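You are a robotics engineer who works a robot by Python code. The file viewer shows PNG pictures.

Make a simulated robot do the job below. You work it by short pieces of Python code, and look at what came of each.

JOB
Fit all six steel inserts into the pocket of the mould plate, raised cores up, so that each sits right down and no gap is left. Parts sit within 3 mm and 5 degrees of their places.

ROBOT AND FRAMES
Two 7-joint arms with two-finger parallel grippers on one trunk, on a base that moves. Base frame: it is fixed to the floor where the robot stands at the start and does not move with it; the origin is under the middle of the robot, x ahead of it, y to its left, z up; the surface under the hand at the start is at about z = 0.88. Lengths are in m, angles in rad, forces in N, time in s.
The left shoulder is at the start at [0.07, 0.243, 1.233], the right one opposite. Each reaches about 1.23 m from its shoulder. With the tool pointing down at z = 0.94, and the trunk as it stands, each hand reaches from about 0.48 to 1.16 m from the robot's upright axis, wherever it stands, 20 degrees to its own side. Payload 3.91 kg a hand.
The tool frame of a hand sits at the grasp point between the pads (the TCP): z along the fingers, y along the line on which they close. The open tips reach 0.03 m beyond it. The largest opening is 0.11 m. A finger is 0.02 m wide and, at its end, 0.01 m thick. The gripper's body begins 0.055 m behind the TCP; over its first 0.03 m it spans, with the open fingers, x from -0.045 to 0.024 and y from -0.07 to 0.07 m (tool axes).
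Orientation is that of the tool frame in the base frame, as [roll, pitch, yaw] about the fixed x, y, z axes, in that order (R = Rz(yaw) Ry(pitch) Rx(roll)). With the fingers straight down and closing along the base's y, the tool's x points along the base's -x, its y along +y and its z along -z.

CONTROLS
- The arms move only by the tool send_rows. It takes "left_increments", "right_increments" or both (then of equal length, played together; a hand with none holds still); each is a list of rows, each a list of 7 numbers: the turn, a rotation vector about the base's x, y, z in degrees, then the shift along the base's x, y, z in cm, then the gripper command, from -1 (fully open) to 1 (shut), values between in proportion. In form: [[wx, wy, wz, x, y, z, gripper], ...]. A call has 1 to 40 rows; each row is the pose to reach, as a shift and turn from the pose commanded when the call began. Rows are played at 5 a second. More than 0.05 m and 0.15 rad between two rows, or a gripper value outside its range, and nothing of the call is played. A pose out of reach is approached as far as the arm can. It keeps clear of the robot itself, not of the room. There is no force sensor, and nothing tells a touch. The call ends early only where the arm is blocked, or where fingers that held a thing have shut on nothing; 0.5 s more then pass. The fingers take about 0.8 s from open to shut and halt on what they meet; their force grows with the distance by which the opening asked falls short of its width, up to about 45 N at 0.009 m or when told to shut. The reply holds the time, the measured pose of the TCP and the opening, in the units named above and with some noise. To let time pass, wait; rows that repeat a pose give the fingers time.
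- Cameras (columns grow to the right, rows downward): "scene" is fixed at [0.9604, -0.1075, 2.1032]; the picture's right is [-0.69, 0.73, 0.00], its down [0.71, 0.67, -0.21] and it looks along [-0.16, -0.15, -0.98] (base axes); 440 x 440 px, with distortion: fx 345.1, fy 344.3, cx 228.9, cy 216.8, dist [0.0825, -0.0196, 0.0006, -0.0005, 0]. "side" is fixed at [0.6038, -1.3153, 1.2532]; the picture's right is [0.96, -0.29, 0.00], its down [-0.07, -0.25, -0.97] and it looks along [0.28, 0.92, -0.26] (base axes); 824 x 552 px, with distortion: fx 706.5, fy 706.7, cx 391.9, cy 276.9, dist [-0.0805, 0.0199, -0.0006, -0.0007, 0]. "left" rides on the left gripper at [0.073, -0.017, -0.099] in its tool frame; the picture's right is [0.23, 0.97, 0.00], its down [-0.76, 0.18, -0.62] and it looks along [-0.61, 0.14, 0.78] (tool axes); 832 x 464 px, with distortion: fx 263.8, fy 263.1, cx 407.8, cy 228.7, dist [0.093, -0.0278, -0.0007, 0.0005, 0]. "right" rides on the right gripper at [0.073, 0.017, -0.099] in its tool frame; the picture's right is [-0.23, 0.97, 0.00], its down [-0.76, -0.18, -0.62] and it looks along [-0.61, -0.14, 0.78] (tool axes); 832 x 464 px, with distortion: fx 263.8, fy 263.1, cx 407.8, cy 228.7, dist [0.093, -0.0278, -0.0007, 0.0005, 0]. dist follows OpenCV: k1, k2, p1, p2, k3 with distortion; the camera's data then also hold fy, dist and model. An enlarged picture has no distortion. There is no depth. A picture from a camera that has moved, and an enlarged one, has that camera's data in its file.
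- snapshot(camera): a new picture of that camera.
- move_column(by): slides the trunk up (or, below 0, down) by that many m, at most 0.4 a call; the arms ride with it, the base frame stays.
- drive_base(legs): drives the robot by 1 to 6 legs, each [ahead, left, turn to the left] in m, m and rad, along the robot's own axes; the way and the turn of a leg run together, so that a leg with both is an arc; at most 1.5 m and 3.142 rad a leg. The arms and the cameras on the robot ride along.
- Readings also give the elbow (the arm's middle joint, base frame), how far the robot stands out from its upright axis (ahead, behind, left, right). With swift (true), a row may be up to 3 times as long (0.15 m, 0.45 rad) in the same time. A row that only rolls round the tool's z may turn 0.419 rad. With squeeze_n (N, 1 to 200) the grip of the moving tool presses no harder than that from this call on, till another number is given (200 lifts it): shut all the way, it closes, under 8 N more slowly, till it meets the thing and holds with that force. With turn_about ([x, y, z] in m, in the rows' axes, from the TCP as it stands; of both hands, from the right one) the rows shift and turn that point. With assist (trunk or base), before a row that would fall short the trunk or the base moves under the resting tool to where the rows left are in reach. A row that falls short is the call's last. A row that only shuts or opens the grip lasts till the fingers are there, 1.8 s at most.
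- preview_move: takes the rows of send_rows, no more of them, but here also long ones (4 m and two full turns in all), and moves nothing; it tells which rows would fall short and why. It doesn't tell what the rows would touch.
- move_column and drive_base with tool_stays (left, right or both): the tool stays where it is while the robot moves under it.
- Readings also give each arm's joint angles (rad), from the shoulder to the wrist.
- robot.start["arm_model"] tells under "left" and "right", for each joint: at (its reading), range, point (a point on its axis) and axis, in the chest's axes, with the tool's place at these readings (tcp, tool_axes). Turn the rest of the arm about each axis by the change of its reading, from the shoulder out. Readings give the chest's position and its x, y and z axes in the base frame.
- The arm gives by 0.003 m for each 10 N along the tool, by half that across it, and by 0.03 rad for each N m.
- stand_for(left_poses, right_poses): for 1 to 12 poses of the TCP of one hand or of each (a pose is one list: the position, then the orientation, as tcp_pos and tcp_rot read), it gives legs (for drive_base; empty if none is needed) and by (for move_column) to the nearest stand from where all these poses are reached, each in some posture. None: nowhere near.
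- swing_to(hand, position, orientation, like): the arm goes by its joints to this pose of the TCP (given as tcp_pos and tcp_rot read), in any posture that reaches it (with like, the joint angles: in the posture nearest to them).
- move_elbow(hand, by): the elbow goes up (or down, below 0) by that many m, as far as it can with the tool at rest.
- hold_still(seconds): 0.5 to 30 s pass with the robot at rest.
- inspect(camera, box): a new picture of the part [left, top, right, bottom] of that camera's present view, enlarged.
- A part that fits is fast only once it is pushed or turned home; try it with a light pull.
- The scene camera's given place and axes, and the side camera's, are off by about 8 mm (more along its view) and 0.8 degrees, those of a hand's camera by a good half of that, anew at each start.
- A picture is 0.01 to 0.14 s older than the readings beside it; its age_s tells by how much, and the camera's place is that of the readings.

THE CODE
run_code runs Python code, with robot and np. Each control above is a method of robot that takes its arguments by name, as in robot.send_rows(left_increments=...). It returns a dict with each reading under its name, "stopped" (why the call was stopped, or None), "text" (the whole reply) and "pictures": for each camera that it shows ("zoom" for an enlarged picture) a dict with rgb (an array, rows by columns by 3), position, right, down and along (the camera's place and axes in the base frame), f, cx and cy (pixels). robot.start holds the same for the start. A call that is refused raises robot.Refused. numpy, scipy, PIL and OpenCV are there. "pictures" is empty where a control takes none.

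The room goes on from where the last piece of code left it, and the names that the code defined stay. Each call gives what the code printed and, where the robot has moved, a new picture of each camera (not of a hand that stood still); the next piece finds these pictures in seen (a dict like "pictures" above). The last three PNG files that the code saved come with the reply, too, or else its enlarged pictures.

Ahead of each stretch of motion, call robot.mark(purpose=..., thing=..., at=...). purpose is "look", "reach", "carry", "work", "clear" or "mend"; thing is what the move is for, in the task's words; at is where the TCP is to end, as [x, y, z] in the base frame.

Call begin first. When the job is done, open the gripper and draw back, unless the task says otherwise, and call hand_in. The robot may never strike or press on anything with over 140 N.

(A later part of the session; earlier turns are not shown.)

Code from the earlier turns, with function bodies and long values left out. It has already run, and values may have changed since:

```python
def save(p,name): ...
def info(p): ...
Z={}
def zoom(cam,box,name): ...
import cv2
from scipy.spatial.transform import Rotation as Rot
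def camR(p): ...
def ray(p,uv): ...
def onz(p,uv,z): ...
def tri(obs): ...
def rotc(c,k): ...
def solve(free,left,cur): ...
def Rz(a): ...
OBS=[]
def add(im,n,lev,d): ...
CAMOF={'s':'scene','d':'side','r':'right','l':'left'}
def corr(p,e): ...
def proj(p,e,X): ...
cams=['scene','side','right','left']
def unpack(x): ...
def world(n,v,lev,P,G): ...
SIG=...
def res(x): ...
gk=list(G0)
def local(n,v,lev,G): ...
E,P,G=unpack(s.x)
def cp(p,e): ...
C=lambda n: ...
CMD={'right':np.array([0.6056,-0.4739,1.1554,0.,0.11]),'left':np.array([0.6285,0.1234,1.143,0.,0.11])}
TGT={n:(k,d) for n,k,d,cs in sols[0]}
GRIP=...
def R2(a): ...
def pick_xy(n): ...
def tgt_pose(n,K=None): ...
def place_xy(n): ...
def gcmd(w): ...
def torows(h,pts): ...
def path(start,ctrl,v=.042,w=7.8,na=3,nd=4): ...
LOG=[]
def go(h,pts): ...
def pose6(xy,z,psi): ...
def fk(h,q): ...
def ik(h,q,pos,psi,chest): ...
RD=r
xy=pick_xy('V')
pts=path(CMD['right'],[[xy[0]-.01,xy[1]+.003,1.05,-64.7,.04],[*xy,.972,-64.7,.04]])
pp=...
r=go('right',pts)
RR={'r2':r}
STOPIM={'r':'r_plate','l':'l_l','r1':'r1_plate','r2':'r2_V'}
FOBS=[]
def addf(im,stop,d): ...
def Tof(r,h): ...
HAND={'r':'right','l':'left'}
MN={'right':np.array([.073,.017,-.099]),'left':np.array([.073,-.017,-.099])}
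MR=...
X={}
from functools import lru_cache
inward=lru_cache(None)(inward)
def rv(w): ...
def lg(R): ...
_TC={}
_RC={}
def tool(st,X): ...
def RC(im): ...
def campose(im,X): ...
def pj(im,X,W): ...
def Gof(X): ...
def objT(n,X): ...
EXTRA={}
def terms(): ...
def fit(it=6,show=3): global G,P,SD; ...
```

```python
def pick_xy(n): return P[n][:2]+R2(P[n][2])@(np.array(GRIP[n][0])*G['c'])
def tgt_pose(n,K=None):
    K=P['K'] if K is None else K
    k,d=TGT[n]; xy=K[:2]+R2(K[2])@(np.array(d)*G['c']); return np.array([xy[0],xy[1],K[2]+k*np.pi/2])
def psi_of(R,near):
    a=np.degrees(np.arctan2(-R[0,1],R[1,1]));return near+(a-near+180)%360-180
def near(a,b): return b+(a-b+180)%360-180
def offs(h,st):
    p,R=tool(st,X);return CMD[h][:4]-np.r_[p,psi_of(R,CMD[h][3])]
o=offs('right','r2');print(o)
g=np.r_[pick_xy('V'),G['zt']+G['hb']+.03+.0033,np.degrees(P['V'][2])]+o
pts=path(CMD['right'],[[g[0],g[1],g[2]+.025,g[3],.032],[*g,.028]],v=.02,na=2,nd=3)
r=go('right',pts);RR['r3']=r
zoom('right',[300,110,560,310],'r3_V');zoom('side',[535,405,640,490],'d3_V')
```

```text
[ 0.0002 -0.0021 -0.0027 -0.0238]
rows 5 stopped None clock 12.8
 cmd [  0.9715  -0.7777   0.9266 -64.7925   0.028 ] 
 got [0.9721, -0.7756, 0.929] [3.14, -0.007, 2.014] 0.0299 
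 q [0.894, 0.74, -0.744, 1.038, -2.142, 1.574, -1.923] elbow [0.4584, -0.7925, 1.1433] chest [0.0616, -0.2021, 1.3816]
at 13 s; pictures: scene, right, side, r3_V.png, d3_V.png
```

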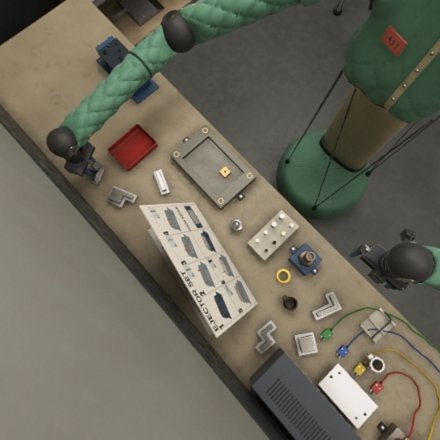

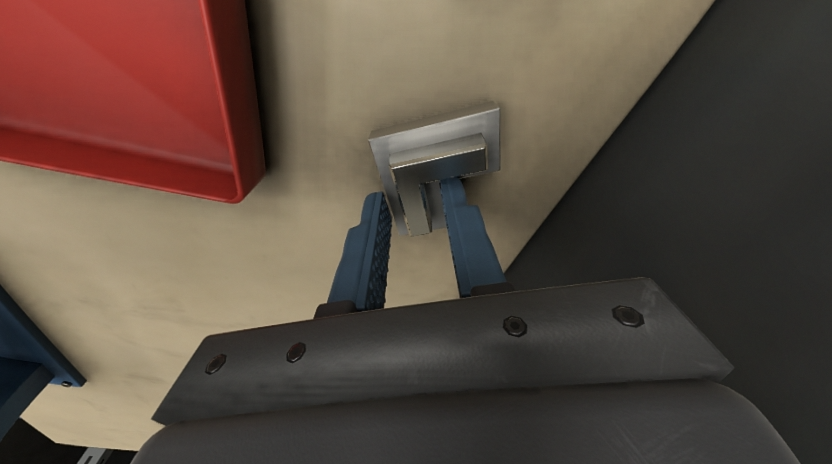

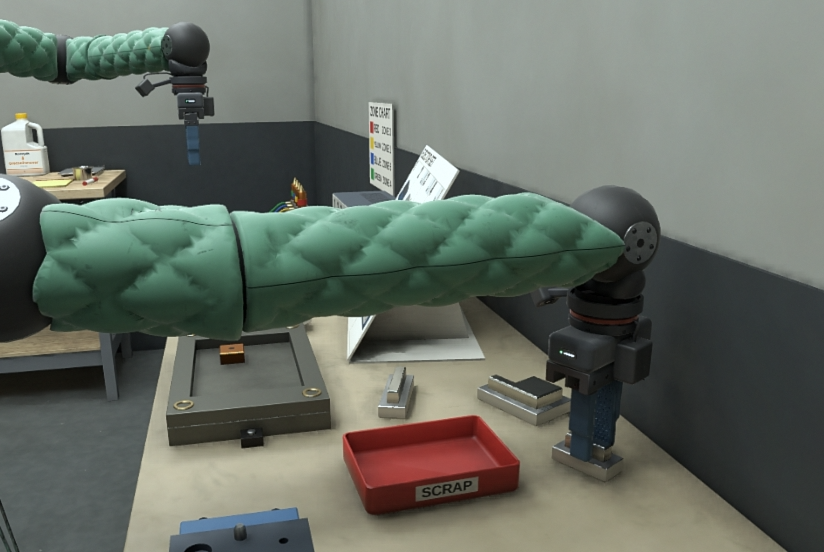

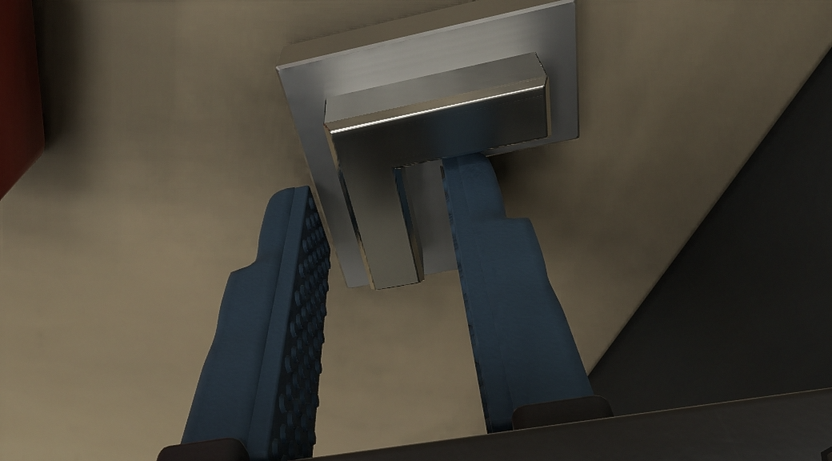

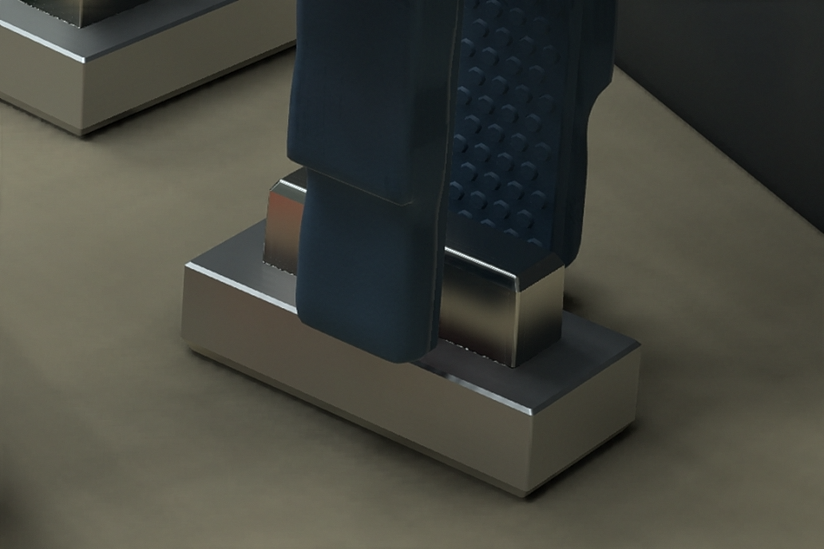

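```python
STOPIM['r3']='r3_V'
add('r3_V','V','bm',{(0,0):(277,68),(1,2):(579,137),(2,0):(346,287)})
add('r3_V','V','ct',{(0,0):(332,134),(0,2):(543,86),(1,2):(546,134),(1,1):(393,168),(2,1):(417,282),(2,0):(373,288)})
addf('r3_V','r3',{(1,-1,0):(307,187)});addf('d3_V','r3',{(0,-1,2):(349,344)})
fit(4)
def place_xy(n):
    t=tgt_pose(n); return t[:2]+R2(t[2])@(np.array(GRIP[n][0])*G['c'])
def grip(h,w):
    c=CMD[h].copy();c[4]=w;return go(h,[c])
r=grip('right',0.);RR['r4']=r
zoom('right',[300,95,560,295],'r4_V')
assert 0.009<r['right_opening']<0.016
t=place_xy('V');print(t)
robot.mark(purpose='carry',thing='small corner-shaped steel insert',at=[*map(float,t),0.951])
c=CMD['right'];o=offs('right','r3');g=np.r_[t,.976,-93.5]+o*[1,.5,.5,1]
pts=path(c,[[c[0],c[1],c[2]+.025,c[3],0],[c[0]-.005,c[1]+.005,1.015,c[3],0],[g[0]+.01,g[1]-.01,1.015,g[3],0],[*g,0]],v=.04,na=4,nd=5)
r=go('right',pts);RR['r5']=r
zoom('right',[300,95,560,295],'r5_V');zoom('right',[230,0,730,300],'r5_K');zoom('side',[170,290,310,390],'d5_V')
```

```text
rms 0.77 step 5.870840174544737e-06
rows 1 stopped None clock 13.4
 cmd [  0.9715  -0.7777   0.9266 -64.7925   0.    ] 
 got [0.972, -0.7758, 0.9295] [-3.142, -0.007, 2.014] 0.0133 
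 q [0.894, 0.74, -0.744, 1.038, -2.142, 1.576, -1.923] elbow [0.4591, -0.791, 1.1438] chest [0.0615, -0.2022, 1.3816]
[ 0.6177 -0.4081]
rows 20 stopped None clock 18.4
 cmd [  0.6174  -0.4092   0.9747 -93.6973   0.    ] 
 got [0.616, -0.4067, 0.9773] [3.14, 0.0, 1.506] 0.0134 
 q [0.607, 0.85, -0.911, 2.217, -2.136, 1.784, -0.412] elbow [0.355, -0.8315, 1.0826] chest [0.0586, -0.2019, 1.3832]
at 18 s; pictures: scene, right, side, r5_V.png, r5_K.png, d5_V.png
```

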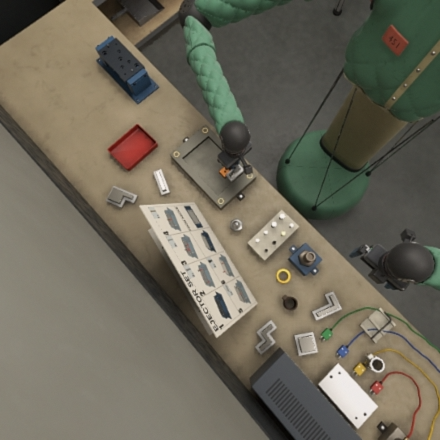

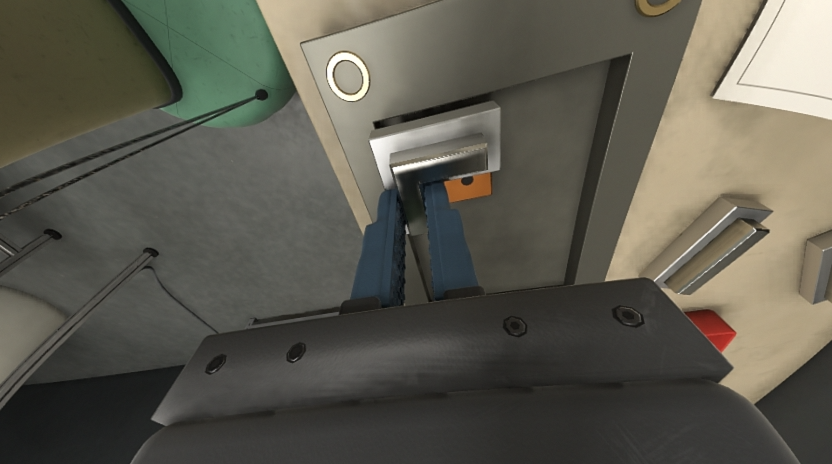

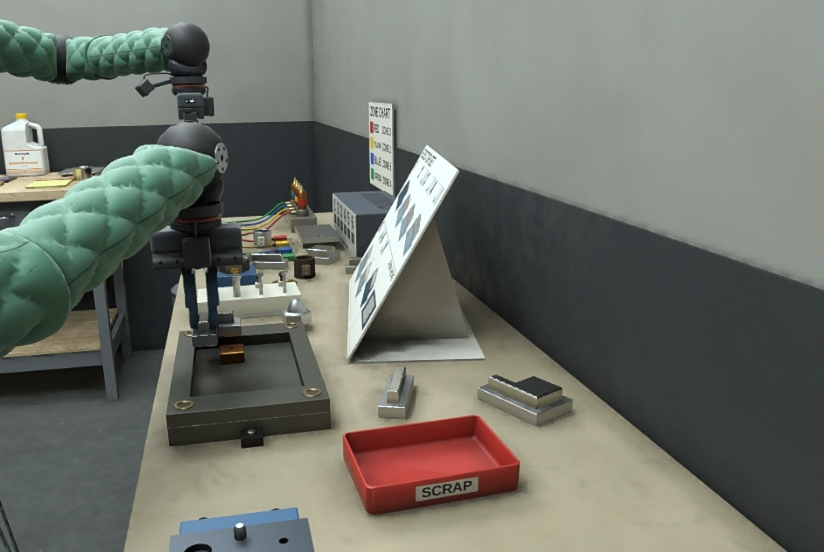

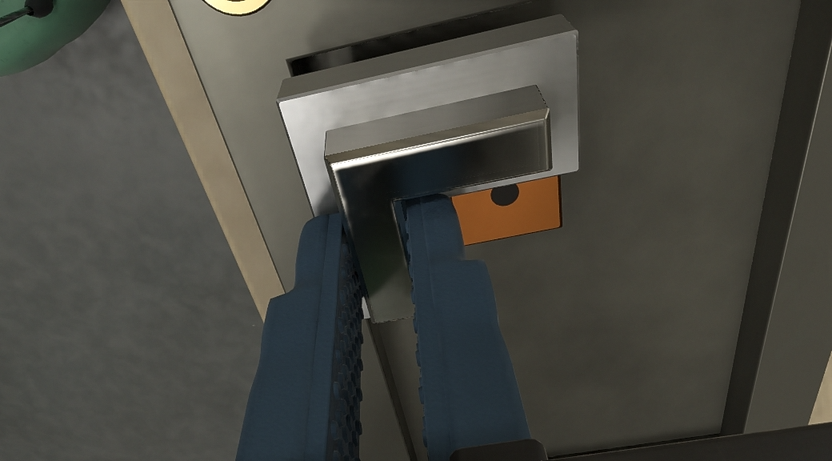

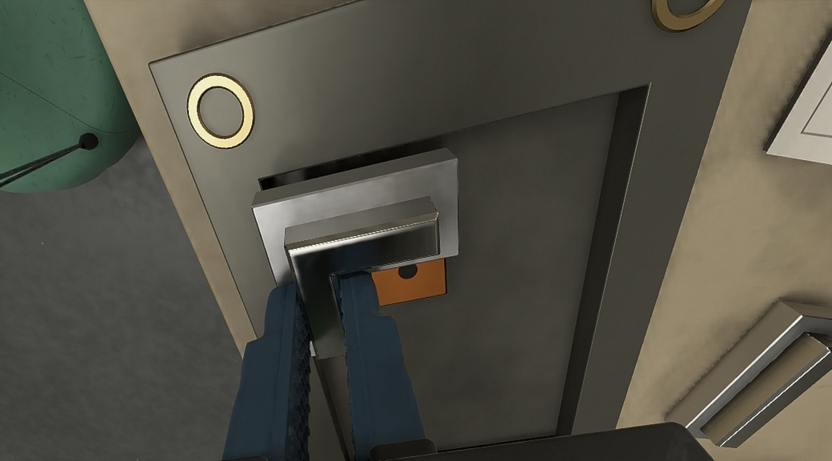

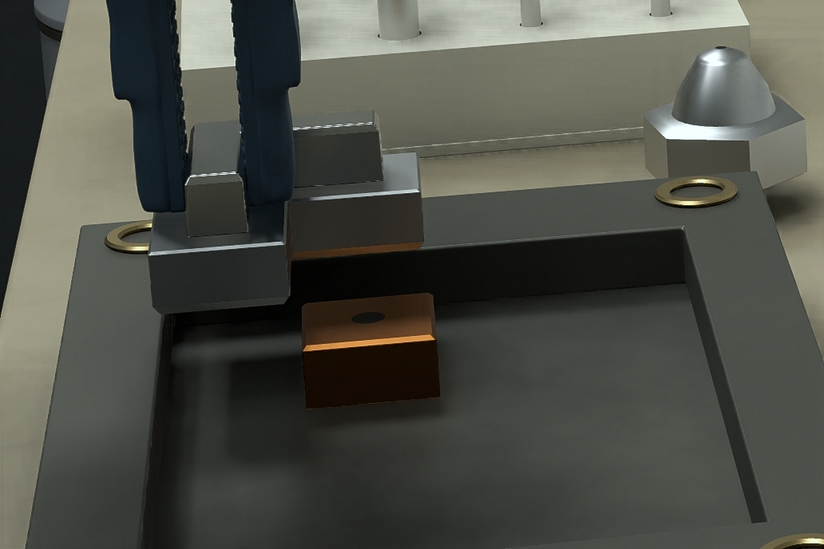

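```python
STOPIM['r5']='r5_V'
def newhold(n,z=.928):
    t=tgt_pose(n[0]);X['P'+n]=np.r_[t,z,0,0];EXTRA['tilt'+n]=(lambda X,n=n:X['P'+n][4:]/.015,['P'+n])
newhold('Vh')
add('r5_V','Vh','bm',{(0,0):(277,100),(0,2):(577,30),(1,2):(579,170)})
add('r5_V','Vh','ct',{(0,0):(333,166),(0,2):(546,117),(1,2):(548,167),(1,1):(393,201),(2,0):(373,322)})
add('r5_V','K','t',{(0,6):(286,59)});add('r5_V','K','boss',{(0,0):(504.5,193)})
add('r5_K','K','t',{(0,6):(258,179),(4,6):(650,83)});add('r5_K','K','o',{(0,6):(149,64)});add('r5_K','K','r',{(0,6):(221,112)})
add('r5_K','I','bm',{(3,1):(803,316),(0,1):(685,427)})
add('d5_V','Vh','b',{(2,0):(149,255),(2,1):(285,247),(1,2):(421,193),(0,2):(418,155)})
add('d5_V','Vh','b0',{(2,0):(153,306),(2,1):(287,298),(1,2):(423,242)})
add('d5_V','Vh','cb',{(2,0):(188,237),(2,1):(247,233),(1,2):(384,180)})
add('d5_V','Vh','c',{(2,0):(185,184),(2,1):(244,181)})
add('d5_V','K','t',{(4,6):(684,227),(4,0):(767,521)});add('d5_V','K','o',{(4,6):(756,171),(0,6):(82,225)});add('d5_V','K','r',{(4,6):(696,191)});add('d5_V','K','boss',{(0,0):(368,317.5)});add('d5_V','K','f',{(4,6):(685,283)})
fit(5)
def report(n,st):
    h=HAND[st[0]];t,R=objT(n,X);gl=np.r_[np.array(GRIP[n[0]][0])*G['c'],0];b=t+R@gl;tg=tgt_pose(n[0]);d=place_xy(n[0])-b[:2];dy=near(np.degrees(tg[2]-P[n][2]),0)
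    print(n,'bottom',b,'need dxy mm',d*1000,'dyaw',round(dy,2),'tilt deg',np.degrees(P[n][4:]),'above floor mm',round(1000*(b[2]-G['zp']+G['dp']),1),'sd',(SD['P'+n]*1000).round(1));print(' offs',offs(h,st),'K',P['K'])
    return d,dy,b[2]-G['zp']+G['dp']
d,dy,hh=report('Vh','r5');print({k:round(float(v)*1000,2) for k,v in G.items()});print(X['Tr5'])
```

```text
rms 0.84 step 6.03076770346393e-06
 big ('r5_K', 'I') [ 0.5 -0.9 -5.1  6.8]
Vh bottom [ 0.6163 -0.4067  0.9285] need dxy mm [ 1.2281 -1.1023] dyaw 0.43 tilt deg [0.247  0.6439] above floor mm 26.5 sd [0.3 0.4 2.7 0.7 5.5 3.8]
 offs [ 0.001  -0.0023 -0.0028 -0.0066] K [ 0.5922 -0.5611 -0.0612]
{'c': 31.93, 'g': 0.3, 'hb': 15.63, 'hc': 30.4, 'ins': 9.28, 'zt': 880.01, 'zp': 917.51, 'kg': 0.73, 'dp': 15.57, 'rim': 23.67, 'rx': 6.09, 'ry': 24.26, 'rimy': 41.61, 'chz': 2.0, 'chx': 1.33, 'bz': 1.92}
[ 0.0004 -0.0002  0.0002  0.0003  0.0005  0.0004]
at 18 s; pictures: none, as the robot has not moved
```

```python
OBS[:]=[o for o in OBS if not(o[0]=='r5_K' and o[1]=='I' and o[2]==(0,1))]
def seat(h,d,dy,hh,press=.001):
    c=CMD[h];g=c+[d[0],d[1],-hh-press,dy,0]
    pts=path(c,[[g[0],g[1],c[2]-.003,g[3],0],[g[0],g[1],c[2]-.006,g[3],0],g],v=.006,na=2,nd=2)
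    return go(h,pts)
r=seat('right',d+[-.0002,.0002],dy*.8,hh);RR['r6']=r
zoom('right',[300,95,560,295],'r6_V');zoom('side',[170,290,310,390],'d6_V')
```

```text
rows 7 stopped None clock 20.1
 cmd [  0.6184  -0.4101   0.9472 -93.3527   0.    ] 
 got [0.6158, -0.4083, 0.9521] [3.14, -0.005, 1.509] 0.0134 
 q [0.581, 0.853, -0.93, 2.19, -2.169, 1.737, -0.433] elbow [0.3447, -0.8301, 1.0791] chest [0.0587, -0.2016, 1.3833]
at 20 s; pictures: scene, right, side, r6_V.png, d6_V.png
```

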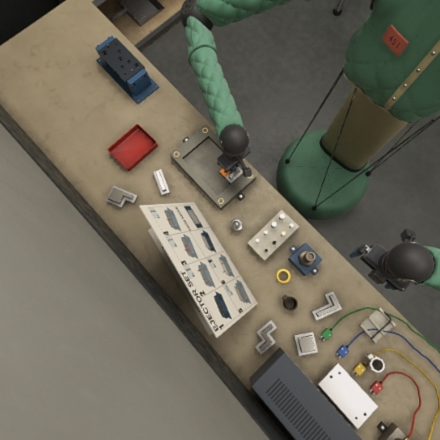

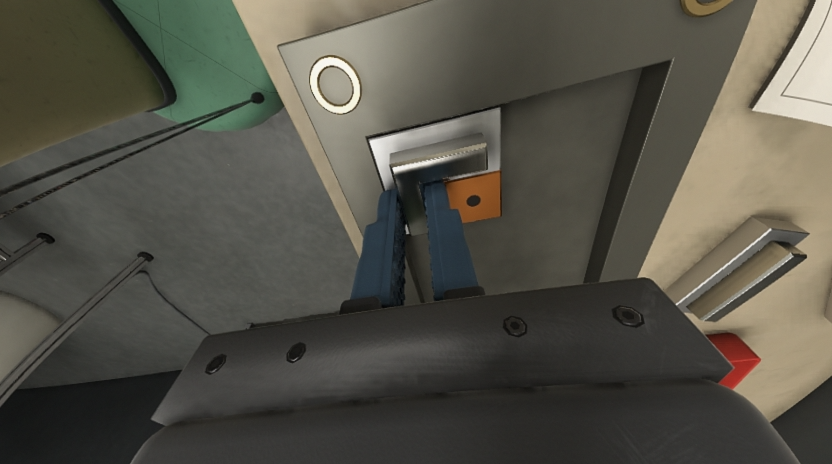

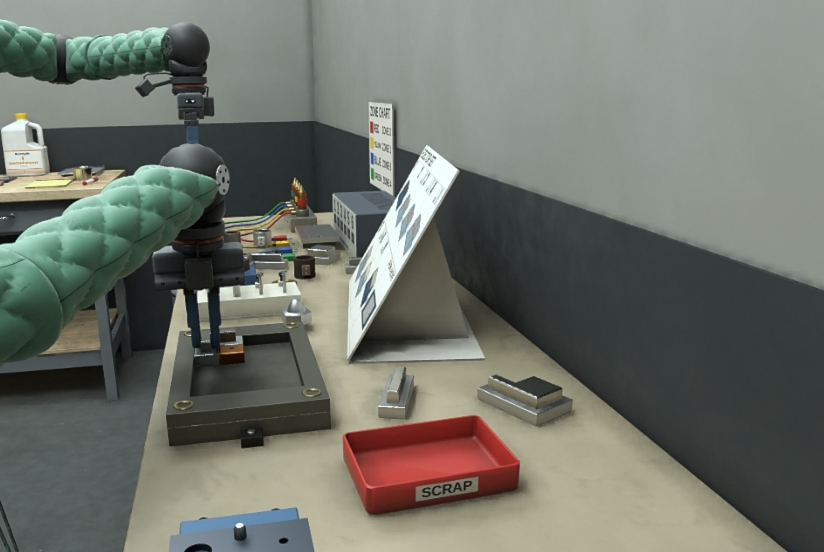

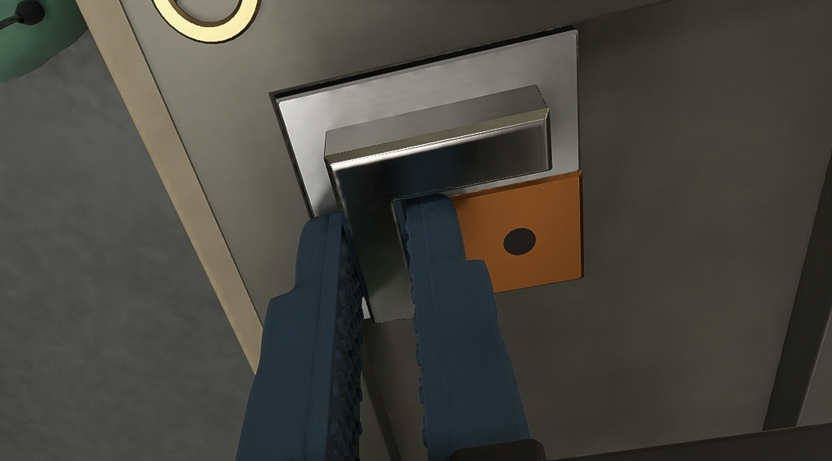

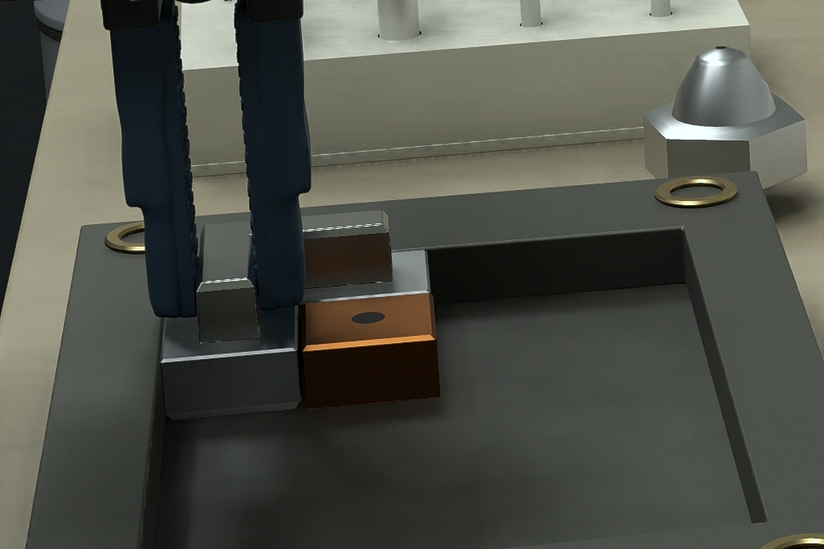

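```python
c=CMD['right']
robot.mark(purpose='clear',thing='small corner-shaped steel insert',at=[0.616,-0.408,0.952])
grip('right',.028)
o=np.array([.0003,-.0022,-.0027,0.])
robot.mark(purpose='reach',thing='straight steel insert',at=[*map(float,pick_xy('I')),0.929])
c=CMD['right'];g=np.r_[pick_xy('I'),.962,near(np.degrees(P['I'][2])-180,-114)]+o
pts=path(c,[[c[0],c[1],c[2]+.025,c[3],.028],[c[0]+.003,c[1]-.003,1.005,c[3],.028],[g[0]-.01,g[1],1.005,g[3],.028],[*g,.028]],v=.04,na=3,nd=4)
r=go('right',pts);RR['r7']=r
zoom('right',[290,70,570,290],'r7_I');zoom('side',[340,330,460,425],'d7_I')
```

```text
rows 1 stopped None clock 21.2
 cmd [  0.6184  -0.4101   0.9472 -93.3527   0.028 ] 
 got [0.6156, -0.4097, 0.9504] [3.14, -0.005, 1.509] 0.0282 
 q [0.579, 0.853, -0.932, 2.189, -2.169, 1.735, -0.435] elbow [0.3447, -0.8301, 1.0791] chest [0.0581, -0.2018, 1.3832]
rows 12 stopped None clock 23.9
 cmd [   0.8332   -0.5678    0.9593 -114.3976    0.028 ] 
 got [0.8309, -0.5665, 0.9619] [-3.141, -0.005, 1.146] 0.0282 
 q [0.735, 0.838, -0.812, 1.689, -2.082, 1.682, -0.536] elbow [0.3935, -0.8294, 1.1179] chest [0.0608, -0.2019, 1.3833]
at 24 s; pictures: scene, right, side, r7_I.png, d7_I.png
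```

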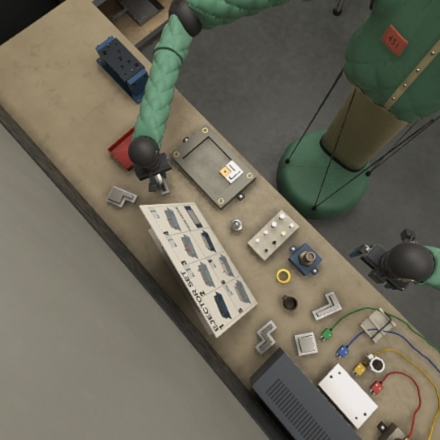

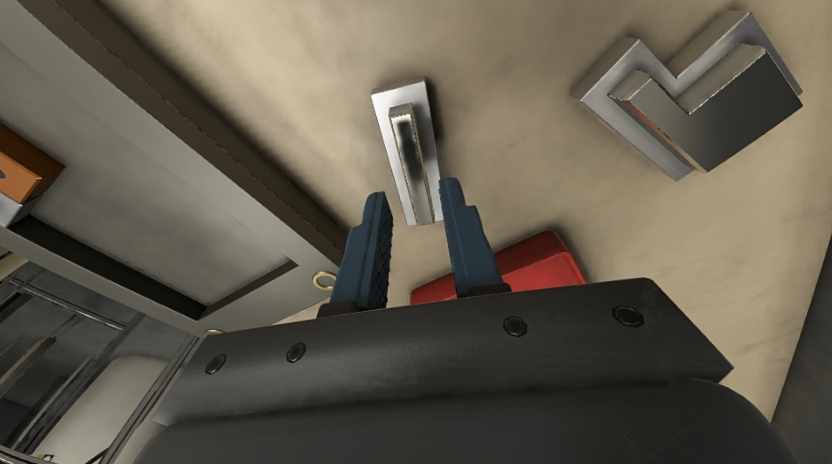

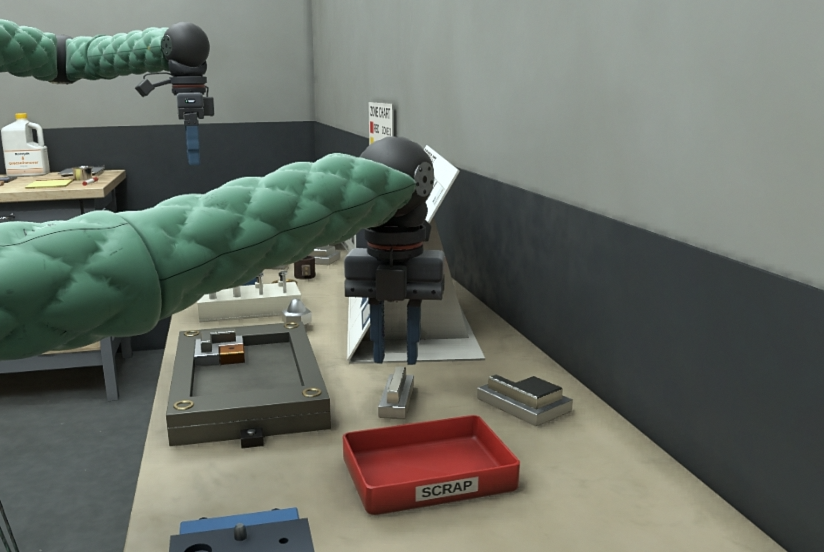

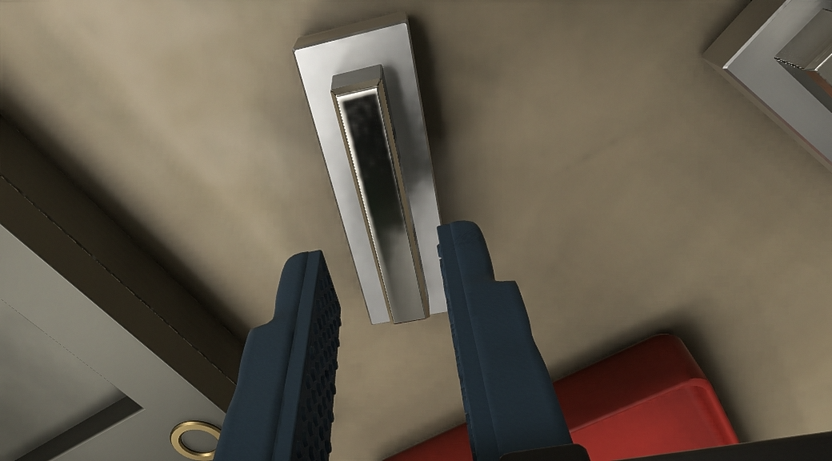

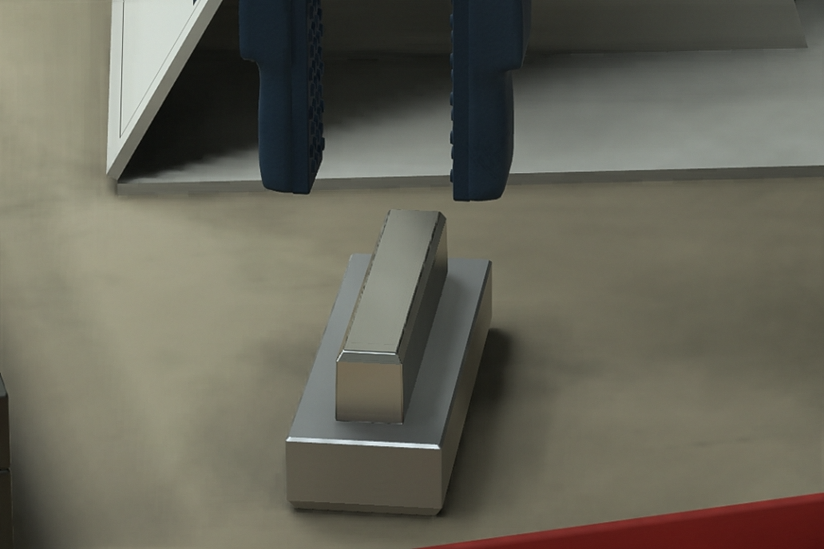

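```python
STOPIM['r7']='r7_I'
add('r7_I','I','bm',{(3,1):(294,51),(3,0):(407,23),(0,1):(372,324)})
add('r7_I','I','ct',{(3,1):(337,96),(3,0):(376,88),(0,1):(393,322),(0,0):(425,319)})
add('r7_I','P','bm',{(0,0):(723,68)});add('r7_I','K','t',{(4,0):(143,407)})
addf('r7_I','r7',{(1,-1,0):(321,250),(-1,-1,0):(339,305),(1,1,0):(439,225)})
addf('d7_I','r7',{(-1,-1,0):(310,191),(-1,1,0):(454,197)})
fit(4)
print(tool('r7',X)[0],pick_xy('I'),offs('right','r7'),X['Tr7'])
```

```text
rms 0.77 step 3.836219015429878e-06
[ 0.8312 -0.5668  0.9624] [ 0.8328 -0.5655] [ 0.002  -0.0011 -0.0031 -0.1487] [ 0.0003 -0.0003  0.0005 -0.     -0.0007  0.0016]
at 24 s; pictures: none, as the robot has not moved
```

```python
def descend(h,n,st,psi,gap=.003):
    o=offs(h,st);c=CMD[h]
    g=np.r_[pick_xy(n),G['zt']+G['hb']+.03+gap,psi]+o
    pts=path(c,[[g[0],g[1],g[2]+.02,g[3],c[4]],[*g,c[4]]],v=.02,na=2,nd=3)
    r=go(h,pts);e=np.array(r[h+'_tcp_pos'])-(g-o)[:3];print('err mm',e*1000);assert np.abs(e).max()<.003 and not r['stopped']
    return r
r=descend('right','I','r7',near(np.degrees(P['I'][2])-180,-114))
r=grip('right',0.);assert 0.009<r['right_opening']<0.016
t=place_xy('I');print(t)
robot.mark(purpose='carry',thing='straight steel insert',at=[*map(float,t),0.951])
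c=CMD['right'];g=np.r_[t,.974,-183.5]+[.002,-.0015,-.003,0]
pts=path(c,[[c[0],c[1],c[2]+.03,c[3],0],[c[0]-.003,c[1],1.005,c[3]-3,0],[g[0]+.003,g[1],1.003,g[3],0],[*g,0]],v=.035,na=3,nd=4)
r=go('right',pts);RR['r8']=r
zoom('right',[290,70,570,290],'r8_I');zoom('right',[100,0,640,330],'r8_K');zoom('side',[185,325,335,425],'d8_I')
```

```text
rows 5 stopped None clock 25.2
 cmd [   0.8348   -0.5666    0.9255 -114.5698    0.028 ] 
 got [0.835, -0.5664, 0.9286] [3.141, -0.005, 1.146] 0.0282 
 q [0.707, 0.815, -0.817, 1.651, -2.117, 1.644, -0.555] elbow [0.3913, -0.8183, 1.1025] chest [0.0609, -0.2017, 1.3831]
err mm [ 2.235  -0.8553  0.0145]
rows 1 stopped None clock 26.0
 cmd [   0.8348   -0.5666    0.9255 -114.5698    0.    ] 
 got [0.8353, -0.5665, 0.9282] [-3.139, -0.003, 1.14] 0.0134 
 q [0.707, 0.815, -0.815, 1.649, -2.117, 1.644, -0.548] elbow [0.3924, -0.8186, 1.1037] chest [0.0608, -0.2018, 1.3831]
[ 0.6727 -0.5499]
rows 15 stopped None clock 29.9
 cmd [   0.6747   -0.5514    0.971  -183.5       0.    ] 
 got [0.6731, -0.55, 0.9732] [3.14, 0.002, -0.061] 0.0134 
 q [0.461, 0.963, -0.646, 2.068, -2.098, 1.735, 0.841] elbow [0.2936, -0.8786, 1.1038] chest [0.06, -0.2025, 1.3831]
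at 30 s; pictures: scene, right, side, r8_I.png, r8_K.png, d8_I.png
```

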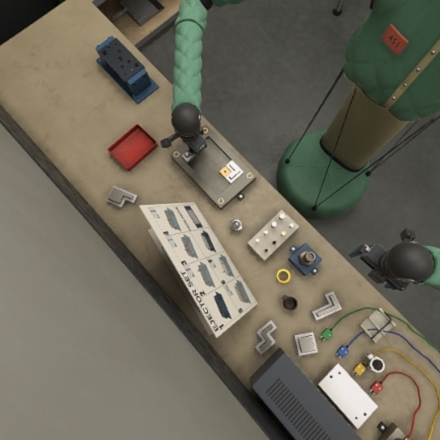

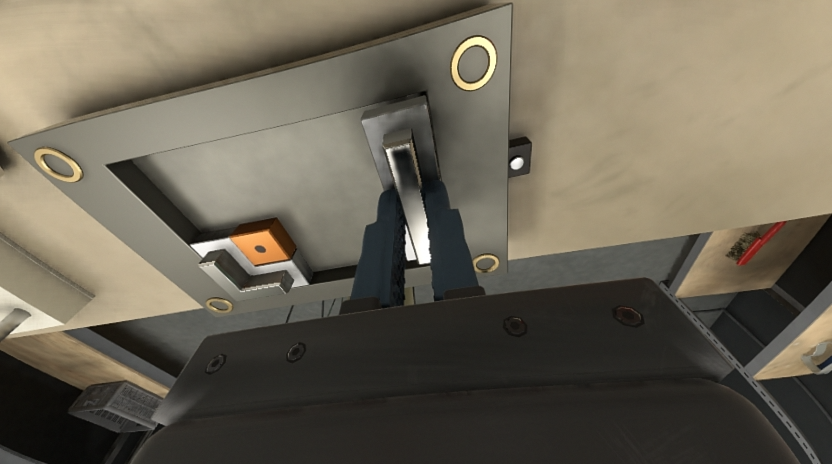

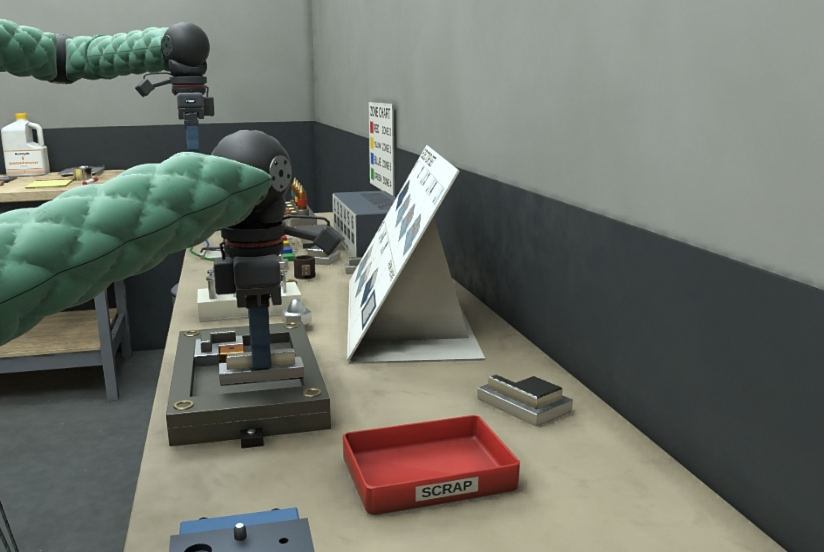

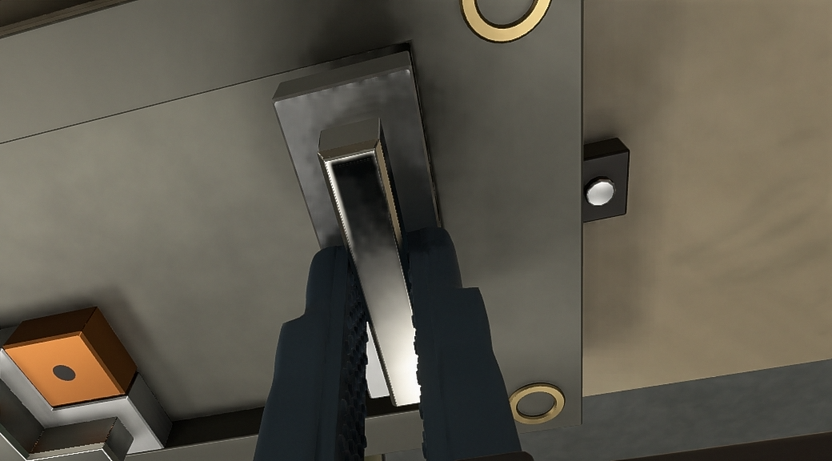

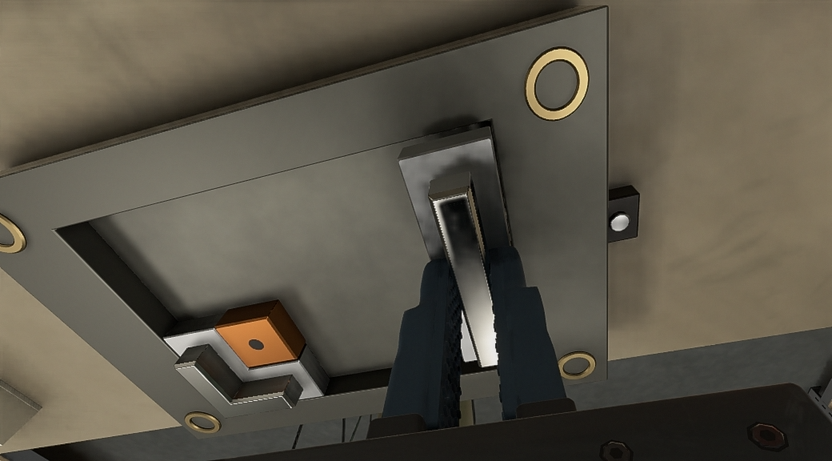

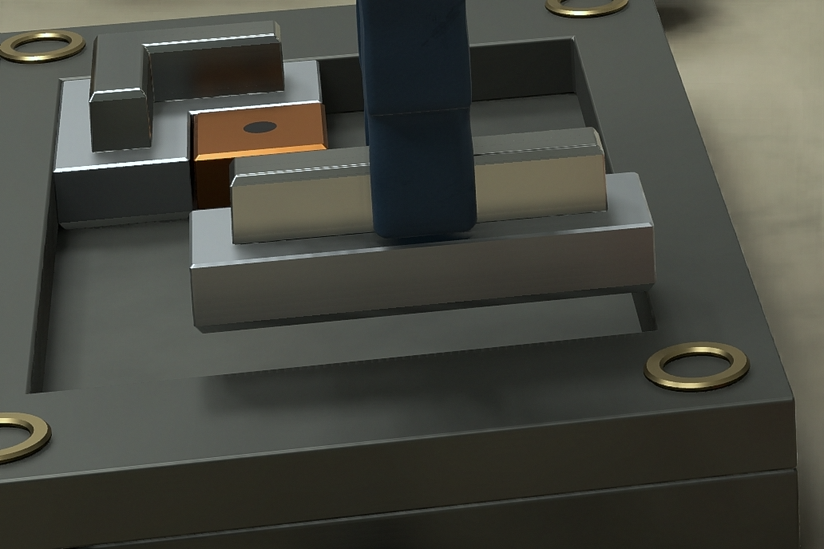

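```python
STOPIM['r8']='r8_I';newhold('Ih',.925)
add('r8_I','Ih','bm',{(3,1):(273,101),(3,0):(410,66),(0,1):(371,398)})
add('r8_I','Ih','ct',{(3,1):(325,160),(3,0):(374,151),(0,1):(396,405)})
add('r8_I','K','t',{(4,0):(410,42)});add('r8_I','K','r',{(0,0):(536.5,403)});add('r8_I','K','boss',{(0,0):(64,373)});add('r8_I','K','o',{(0,0):(581,423)})
add('r8_K','K','t',{(4,6):(53,230),(4,0):(492,120)});add('r8_K','K','r',{(4,0):(557,84),(0,6):(202.5,423)});add('r8_K','K','o',{(4,0):(607,6)})
add('d8_I','Ih','b',{(0,0):(192,268),(3,0):(654,226),(3,1):(639,175),(0,1):(190,212)})
add('d8_I','Ih','b0',{(0,0):(195,326),(3,0):(655,284)})
add('d8_I','Ih','cb',{(0,0):(233,244),(3,0):(607,210)});add('d8_I','Ih','c',{(0,0):(230,187),(3,0):(606,153)})
add('d8_I','K','t',{(0,0):(26,393),(4,0):(657,331),(4,6):(574,37)});add('d8_I','K','r',{(4,0):(696,365)});add('d8_I','K','o',{(4,0):(794,398)});add('d8_I','K','boss',{(0,0):(259.5,127.5)})
fit(5);d,dy,hh=report('Ih','r8')
for h,c,r in LOG: print(c[:4],((c[:3]-r[h+'_tcp_pos'])*1000).round(1),r[h+'_tcp_rot'])
```

```text
rms 0.79 step 5.951594630443683e-06
 big ('stop', 'r8') [ 3.3  0.4 -0.4 -0.9 -0.3  0.2 -1.6 -1.2 -0.   0.   0.8 -0.5]
Ih bottom [ 0.6739 -0.55    0.9258] need dxy mm [-1.2173  0.1544] dyaw -0.08 tilt deg [-0.17    0.3169] above floor mm 24.0 sd [0.2 0.4 3.1 0.7 6.2 2.3]
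 offs [-0.     -0.0015 -0.002  -0.0225] K [ 0.592  -0.5609 -0.061 ]
[  0.9747  -0.7732   0.972  -64.7   ] [ 0.3 -2.  -3.3] [-3.139, -0.005, 2.012]
[  0.9715  -0.7777   0.9266 -64.7925] [-0.6 -2.1 -2.4] [3.14, -0.007, 2.014]
[  0.9715  -0.7777   0.9266 -64.7925] [-0.5 -1.9 -2.9] [-3.142, -0.007, 2.014]
[  0.6174  -0.4092   0.9747 -93.6973] [ 1.4 -2.5 -2.6] [3.14, 0.0, 1.506]
[  0.6184  -0.4101   0.9472 -93.3527] [ 2.6 -1.8 -4.9] [3.14, -0.005, 1.509]
[  0.6184  -0.4101   0.9472 -93.3527] [ 2.8 -0.4 -3.2] [3.14, -0.005, 1.509]
[   0.8332   -0.5678    0.9593 -114.3976] [ 2.3 -1.3 -2.6] [-3.141, -0.005, 1.146]
[   0.8348   -0.5666    0.9255 -114.5698] [-0.2 -0.2 -3.1] [3.141, -0.005, 1.146]
[   0.8348   -0.5666    0.9255 -114.5698] [-0.5 -0.1 -2.7] [-3.139, -0.003, 1.14]
[   0.6747   -0.5514    0.971  -183.5   ] [ 1.6 -1.4 -2.2] [3.14, 0.002, -0.061]
at 30 s; pictures: none, as the robot has not moved
```

```python
r=seat('right',d+[.0004,-.0003],dy*.8,hh);RR['r9']=r
zoom('right',[290,70,570,290],'r9_I');zoom('side',[185,325,335,425],'d9_I')
```

```text
rows 7 stopped None clock 31.5
 cmd [   0.6739   -0.5515    0.946  -183.5614    0.    ] 
 got [0.673, -0.5505, 0.9496] [-3.141, -0.001, -0.06] 0.0134 
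 q [0.436, 0.962, -0.661, 2.051, -2.126, 1.696, 0.831] elbow [0.2809, -0.8763, 1.1006] chest [0.0599, -0.2024, 1.3832]
at 32 s; pictures: scene, right, side, r9_I.png, d9_I.png
```

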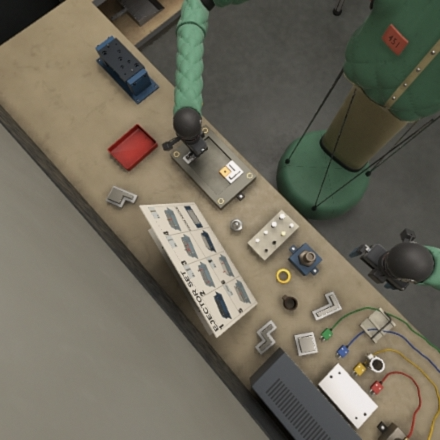

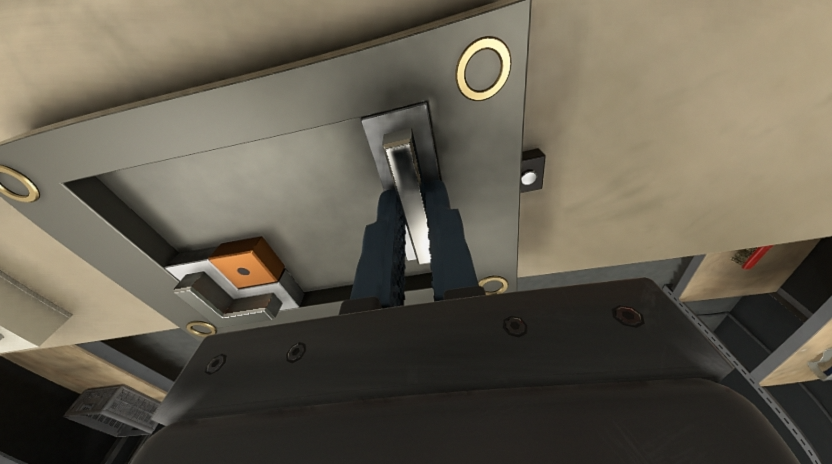

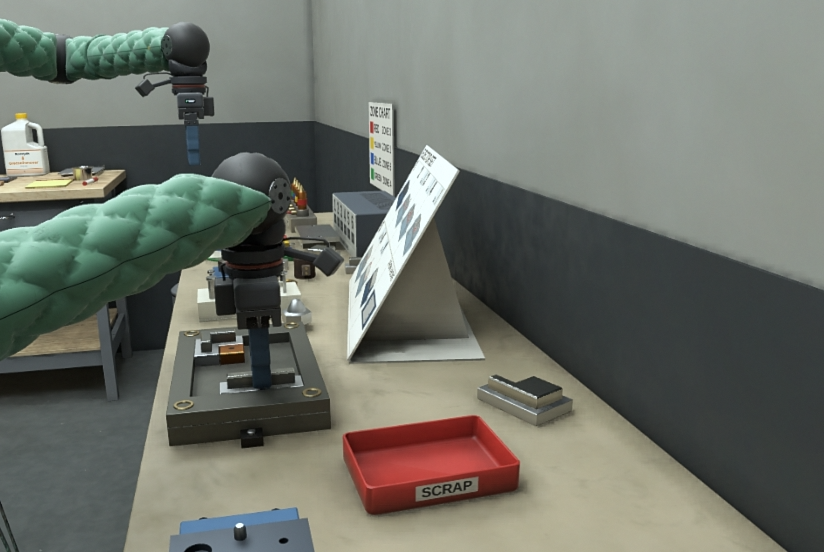

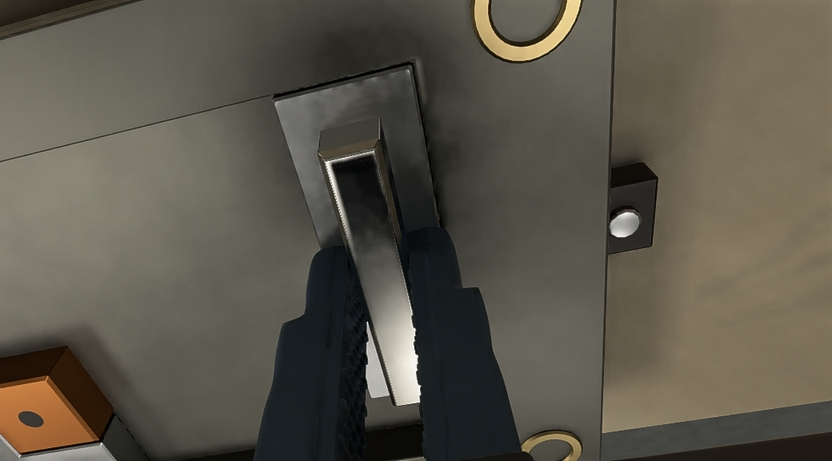

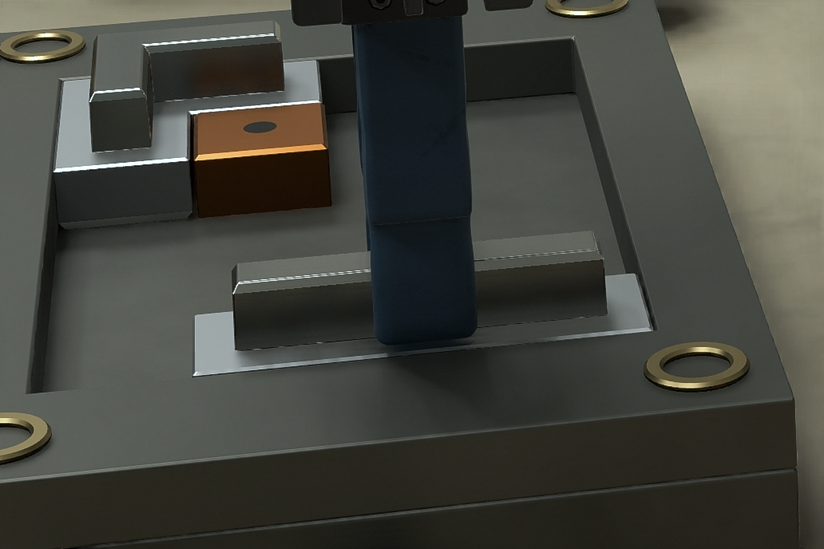

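```python
robot.mark(purpose='clear',thing='straight steel insert',at=[0.673,-0.55,0.95])
grip('right',.028)
o=np.array([.0002,-.001,-.0028,0.])
robot.mark(purpose='reach',thing='large P-shaped steel insert',at=[*map(float,pick_xy('P')),0.929])
c=CMD['right'];g=np.r_[pick_xy('P'),.962,near(np.degrees(P['P'][2])-180,-249)]+o
pts=path(c,[[c[0],c[1],c[2]+.025,c[3],.028],[c[0]+.003,c[1]-.002,1.005,c[3]-2,.03],[g[0]-.012,g[1],1.005,g[3],.06],[*g,.06]],v=.04,na=3,nd=4)
print(robot.preview_move(right_increments=torows('right',pts))['text'])
r=go('right',pts);RR['r10']=r
zoom('right',[280,70,580,290],'r10_P');zoom('side',[460,330,590,435],'d10_P')
```

```text
rows 1 stopped None clock 32.1
 cmd [   0.6739   -0.5515    0.946  -183.5614    0.028 ] 
 got [0.673, -0.5505, 0.9481] [-3.141, -0.001, -0.06] 0.0283 
 q [0.435, 0.96, -0.661, 2.051, -2.128, 1.693, 0.831] elbow [0.2853, -0.8752, 1.1002] chest [0.0596, -0.2021, 1.3831]
every row is in reach
rows 15 stopped None clock 35.4
 cmd [   0.9772   -0.6315    0.9592 -249.2992    0.06  ] 
 got [0.9768, -0.6304, 0.9632] [3.14, -0.004, -1.209] 0.0592 
 q [0.866, 0.635, -0.696, 1.225, -2.234, 1.703, 1.501] elbow [0.481, -0.7455, 1.1124] chest [0.0618, -0.2008, 1.3832]
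at 35 s; pictures: scene, right, side, r10_P.png, d10_P.png
```

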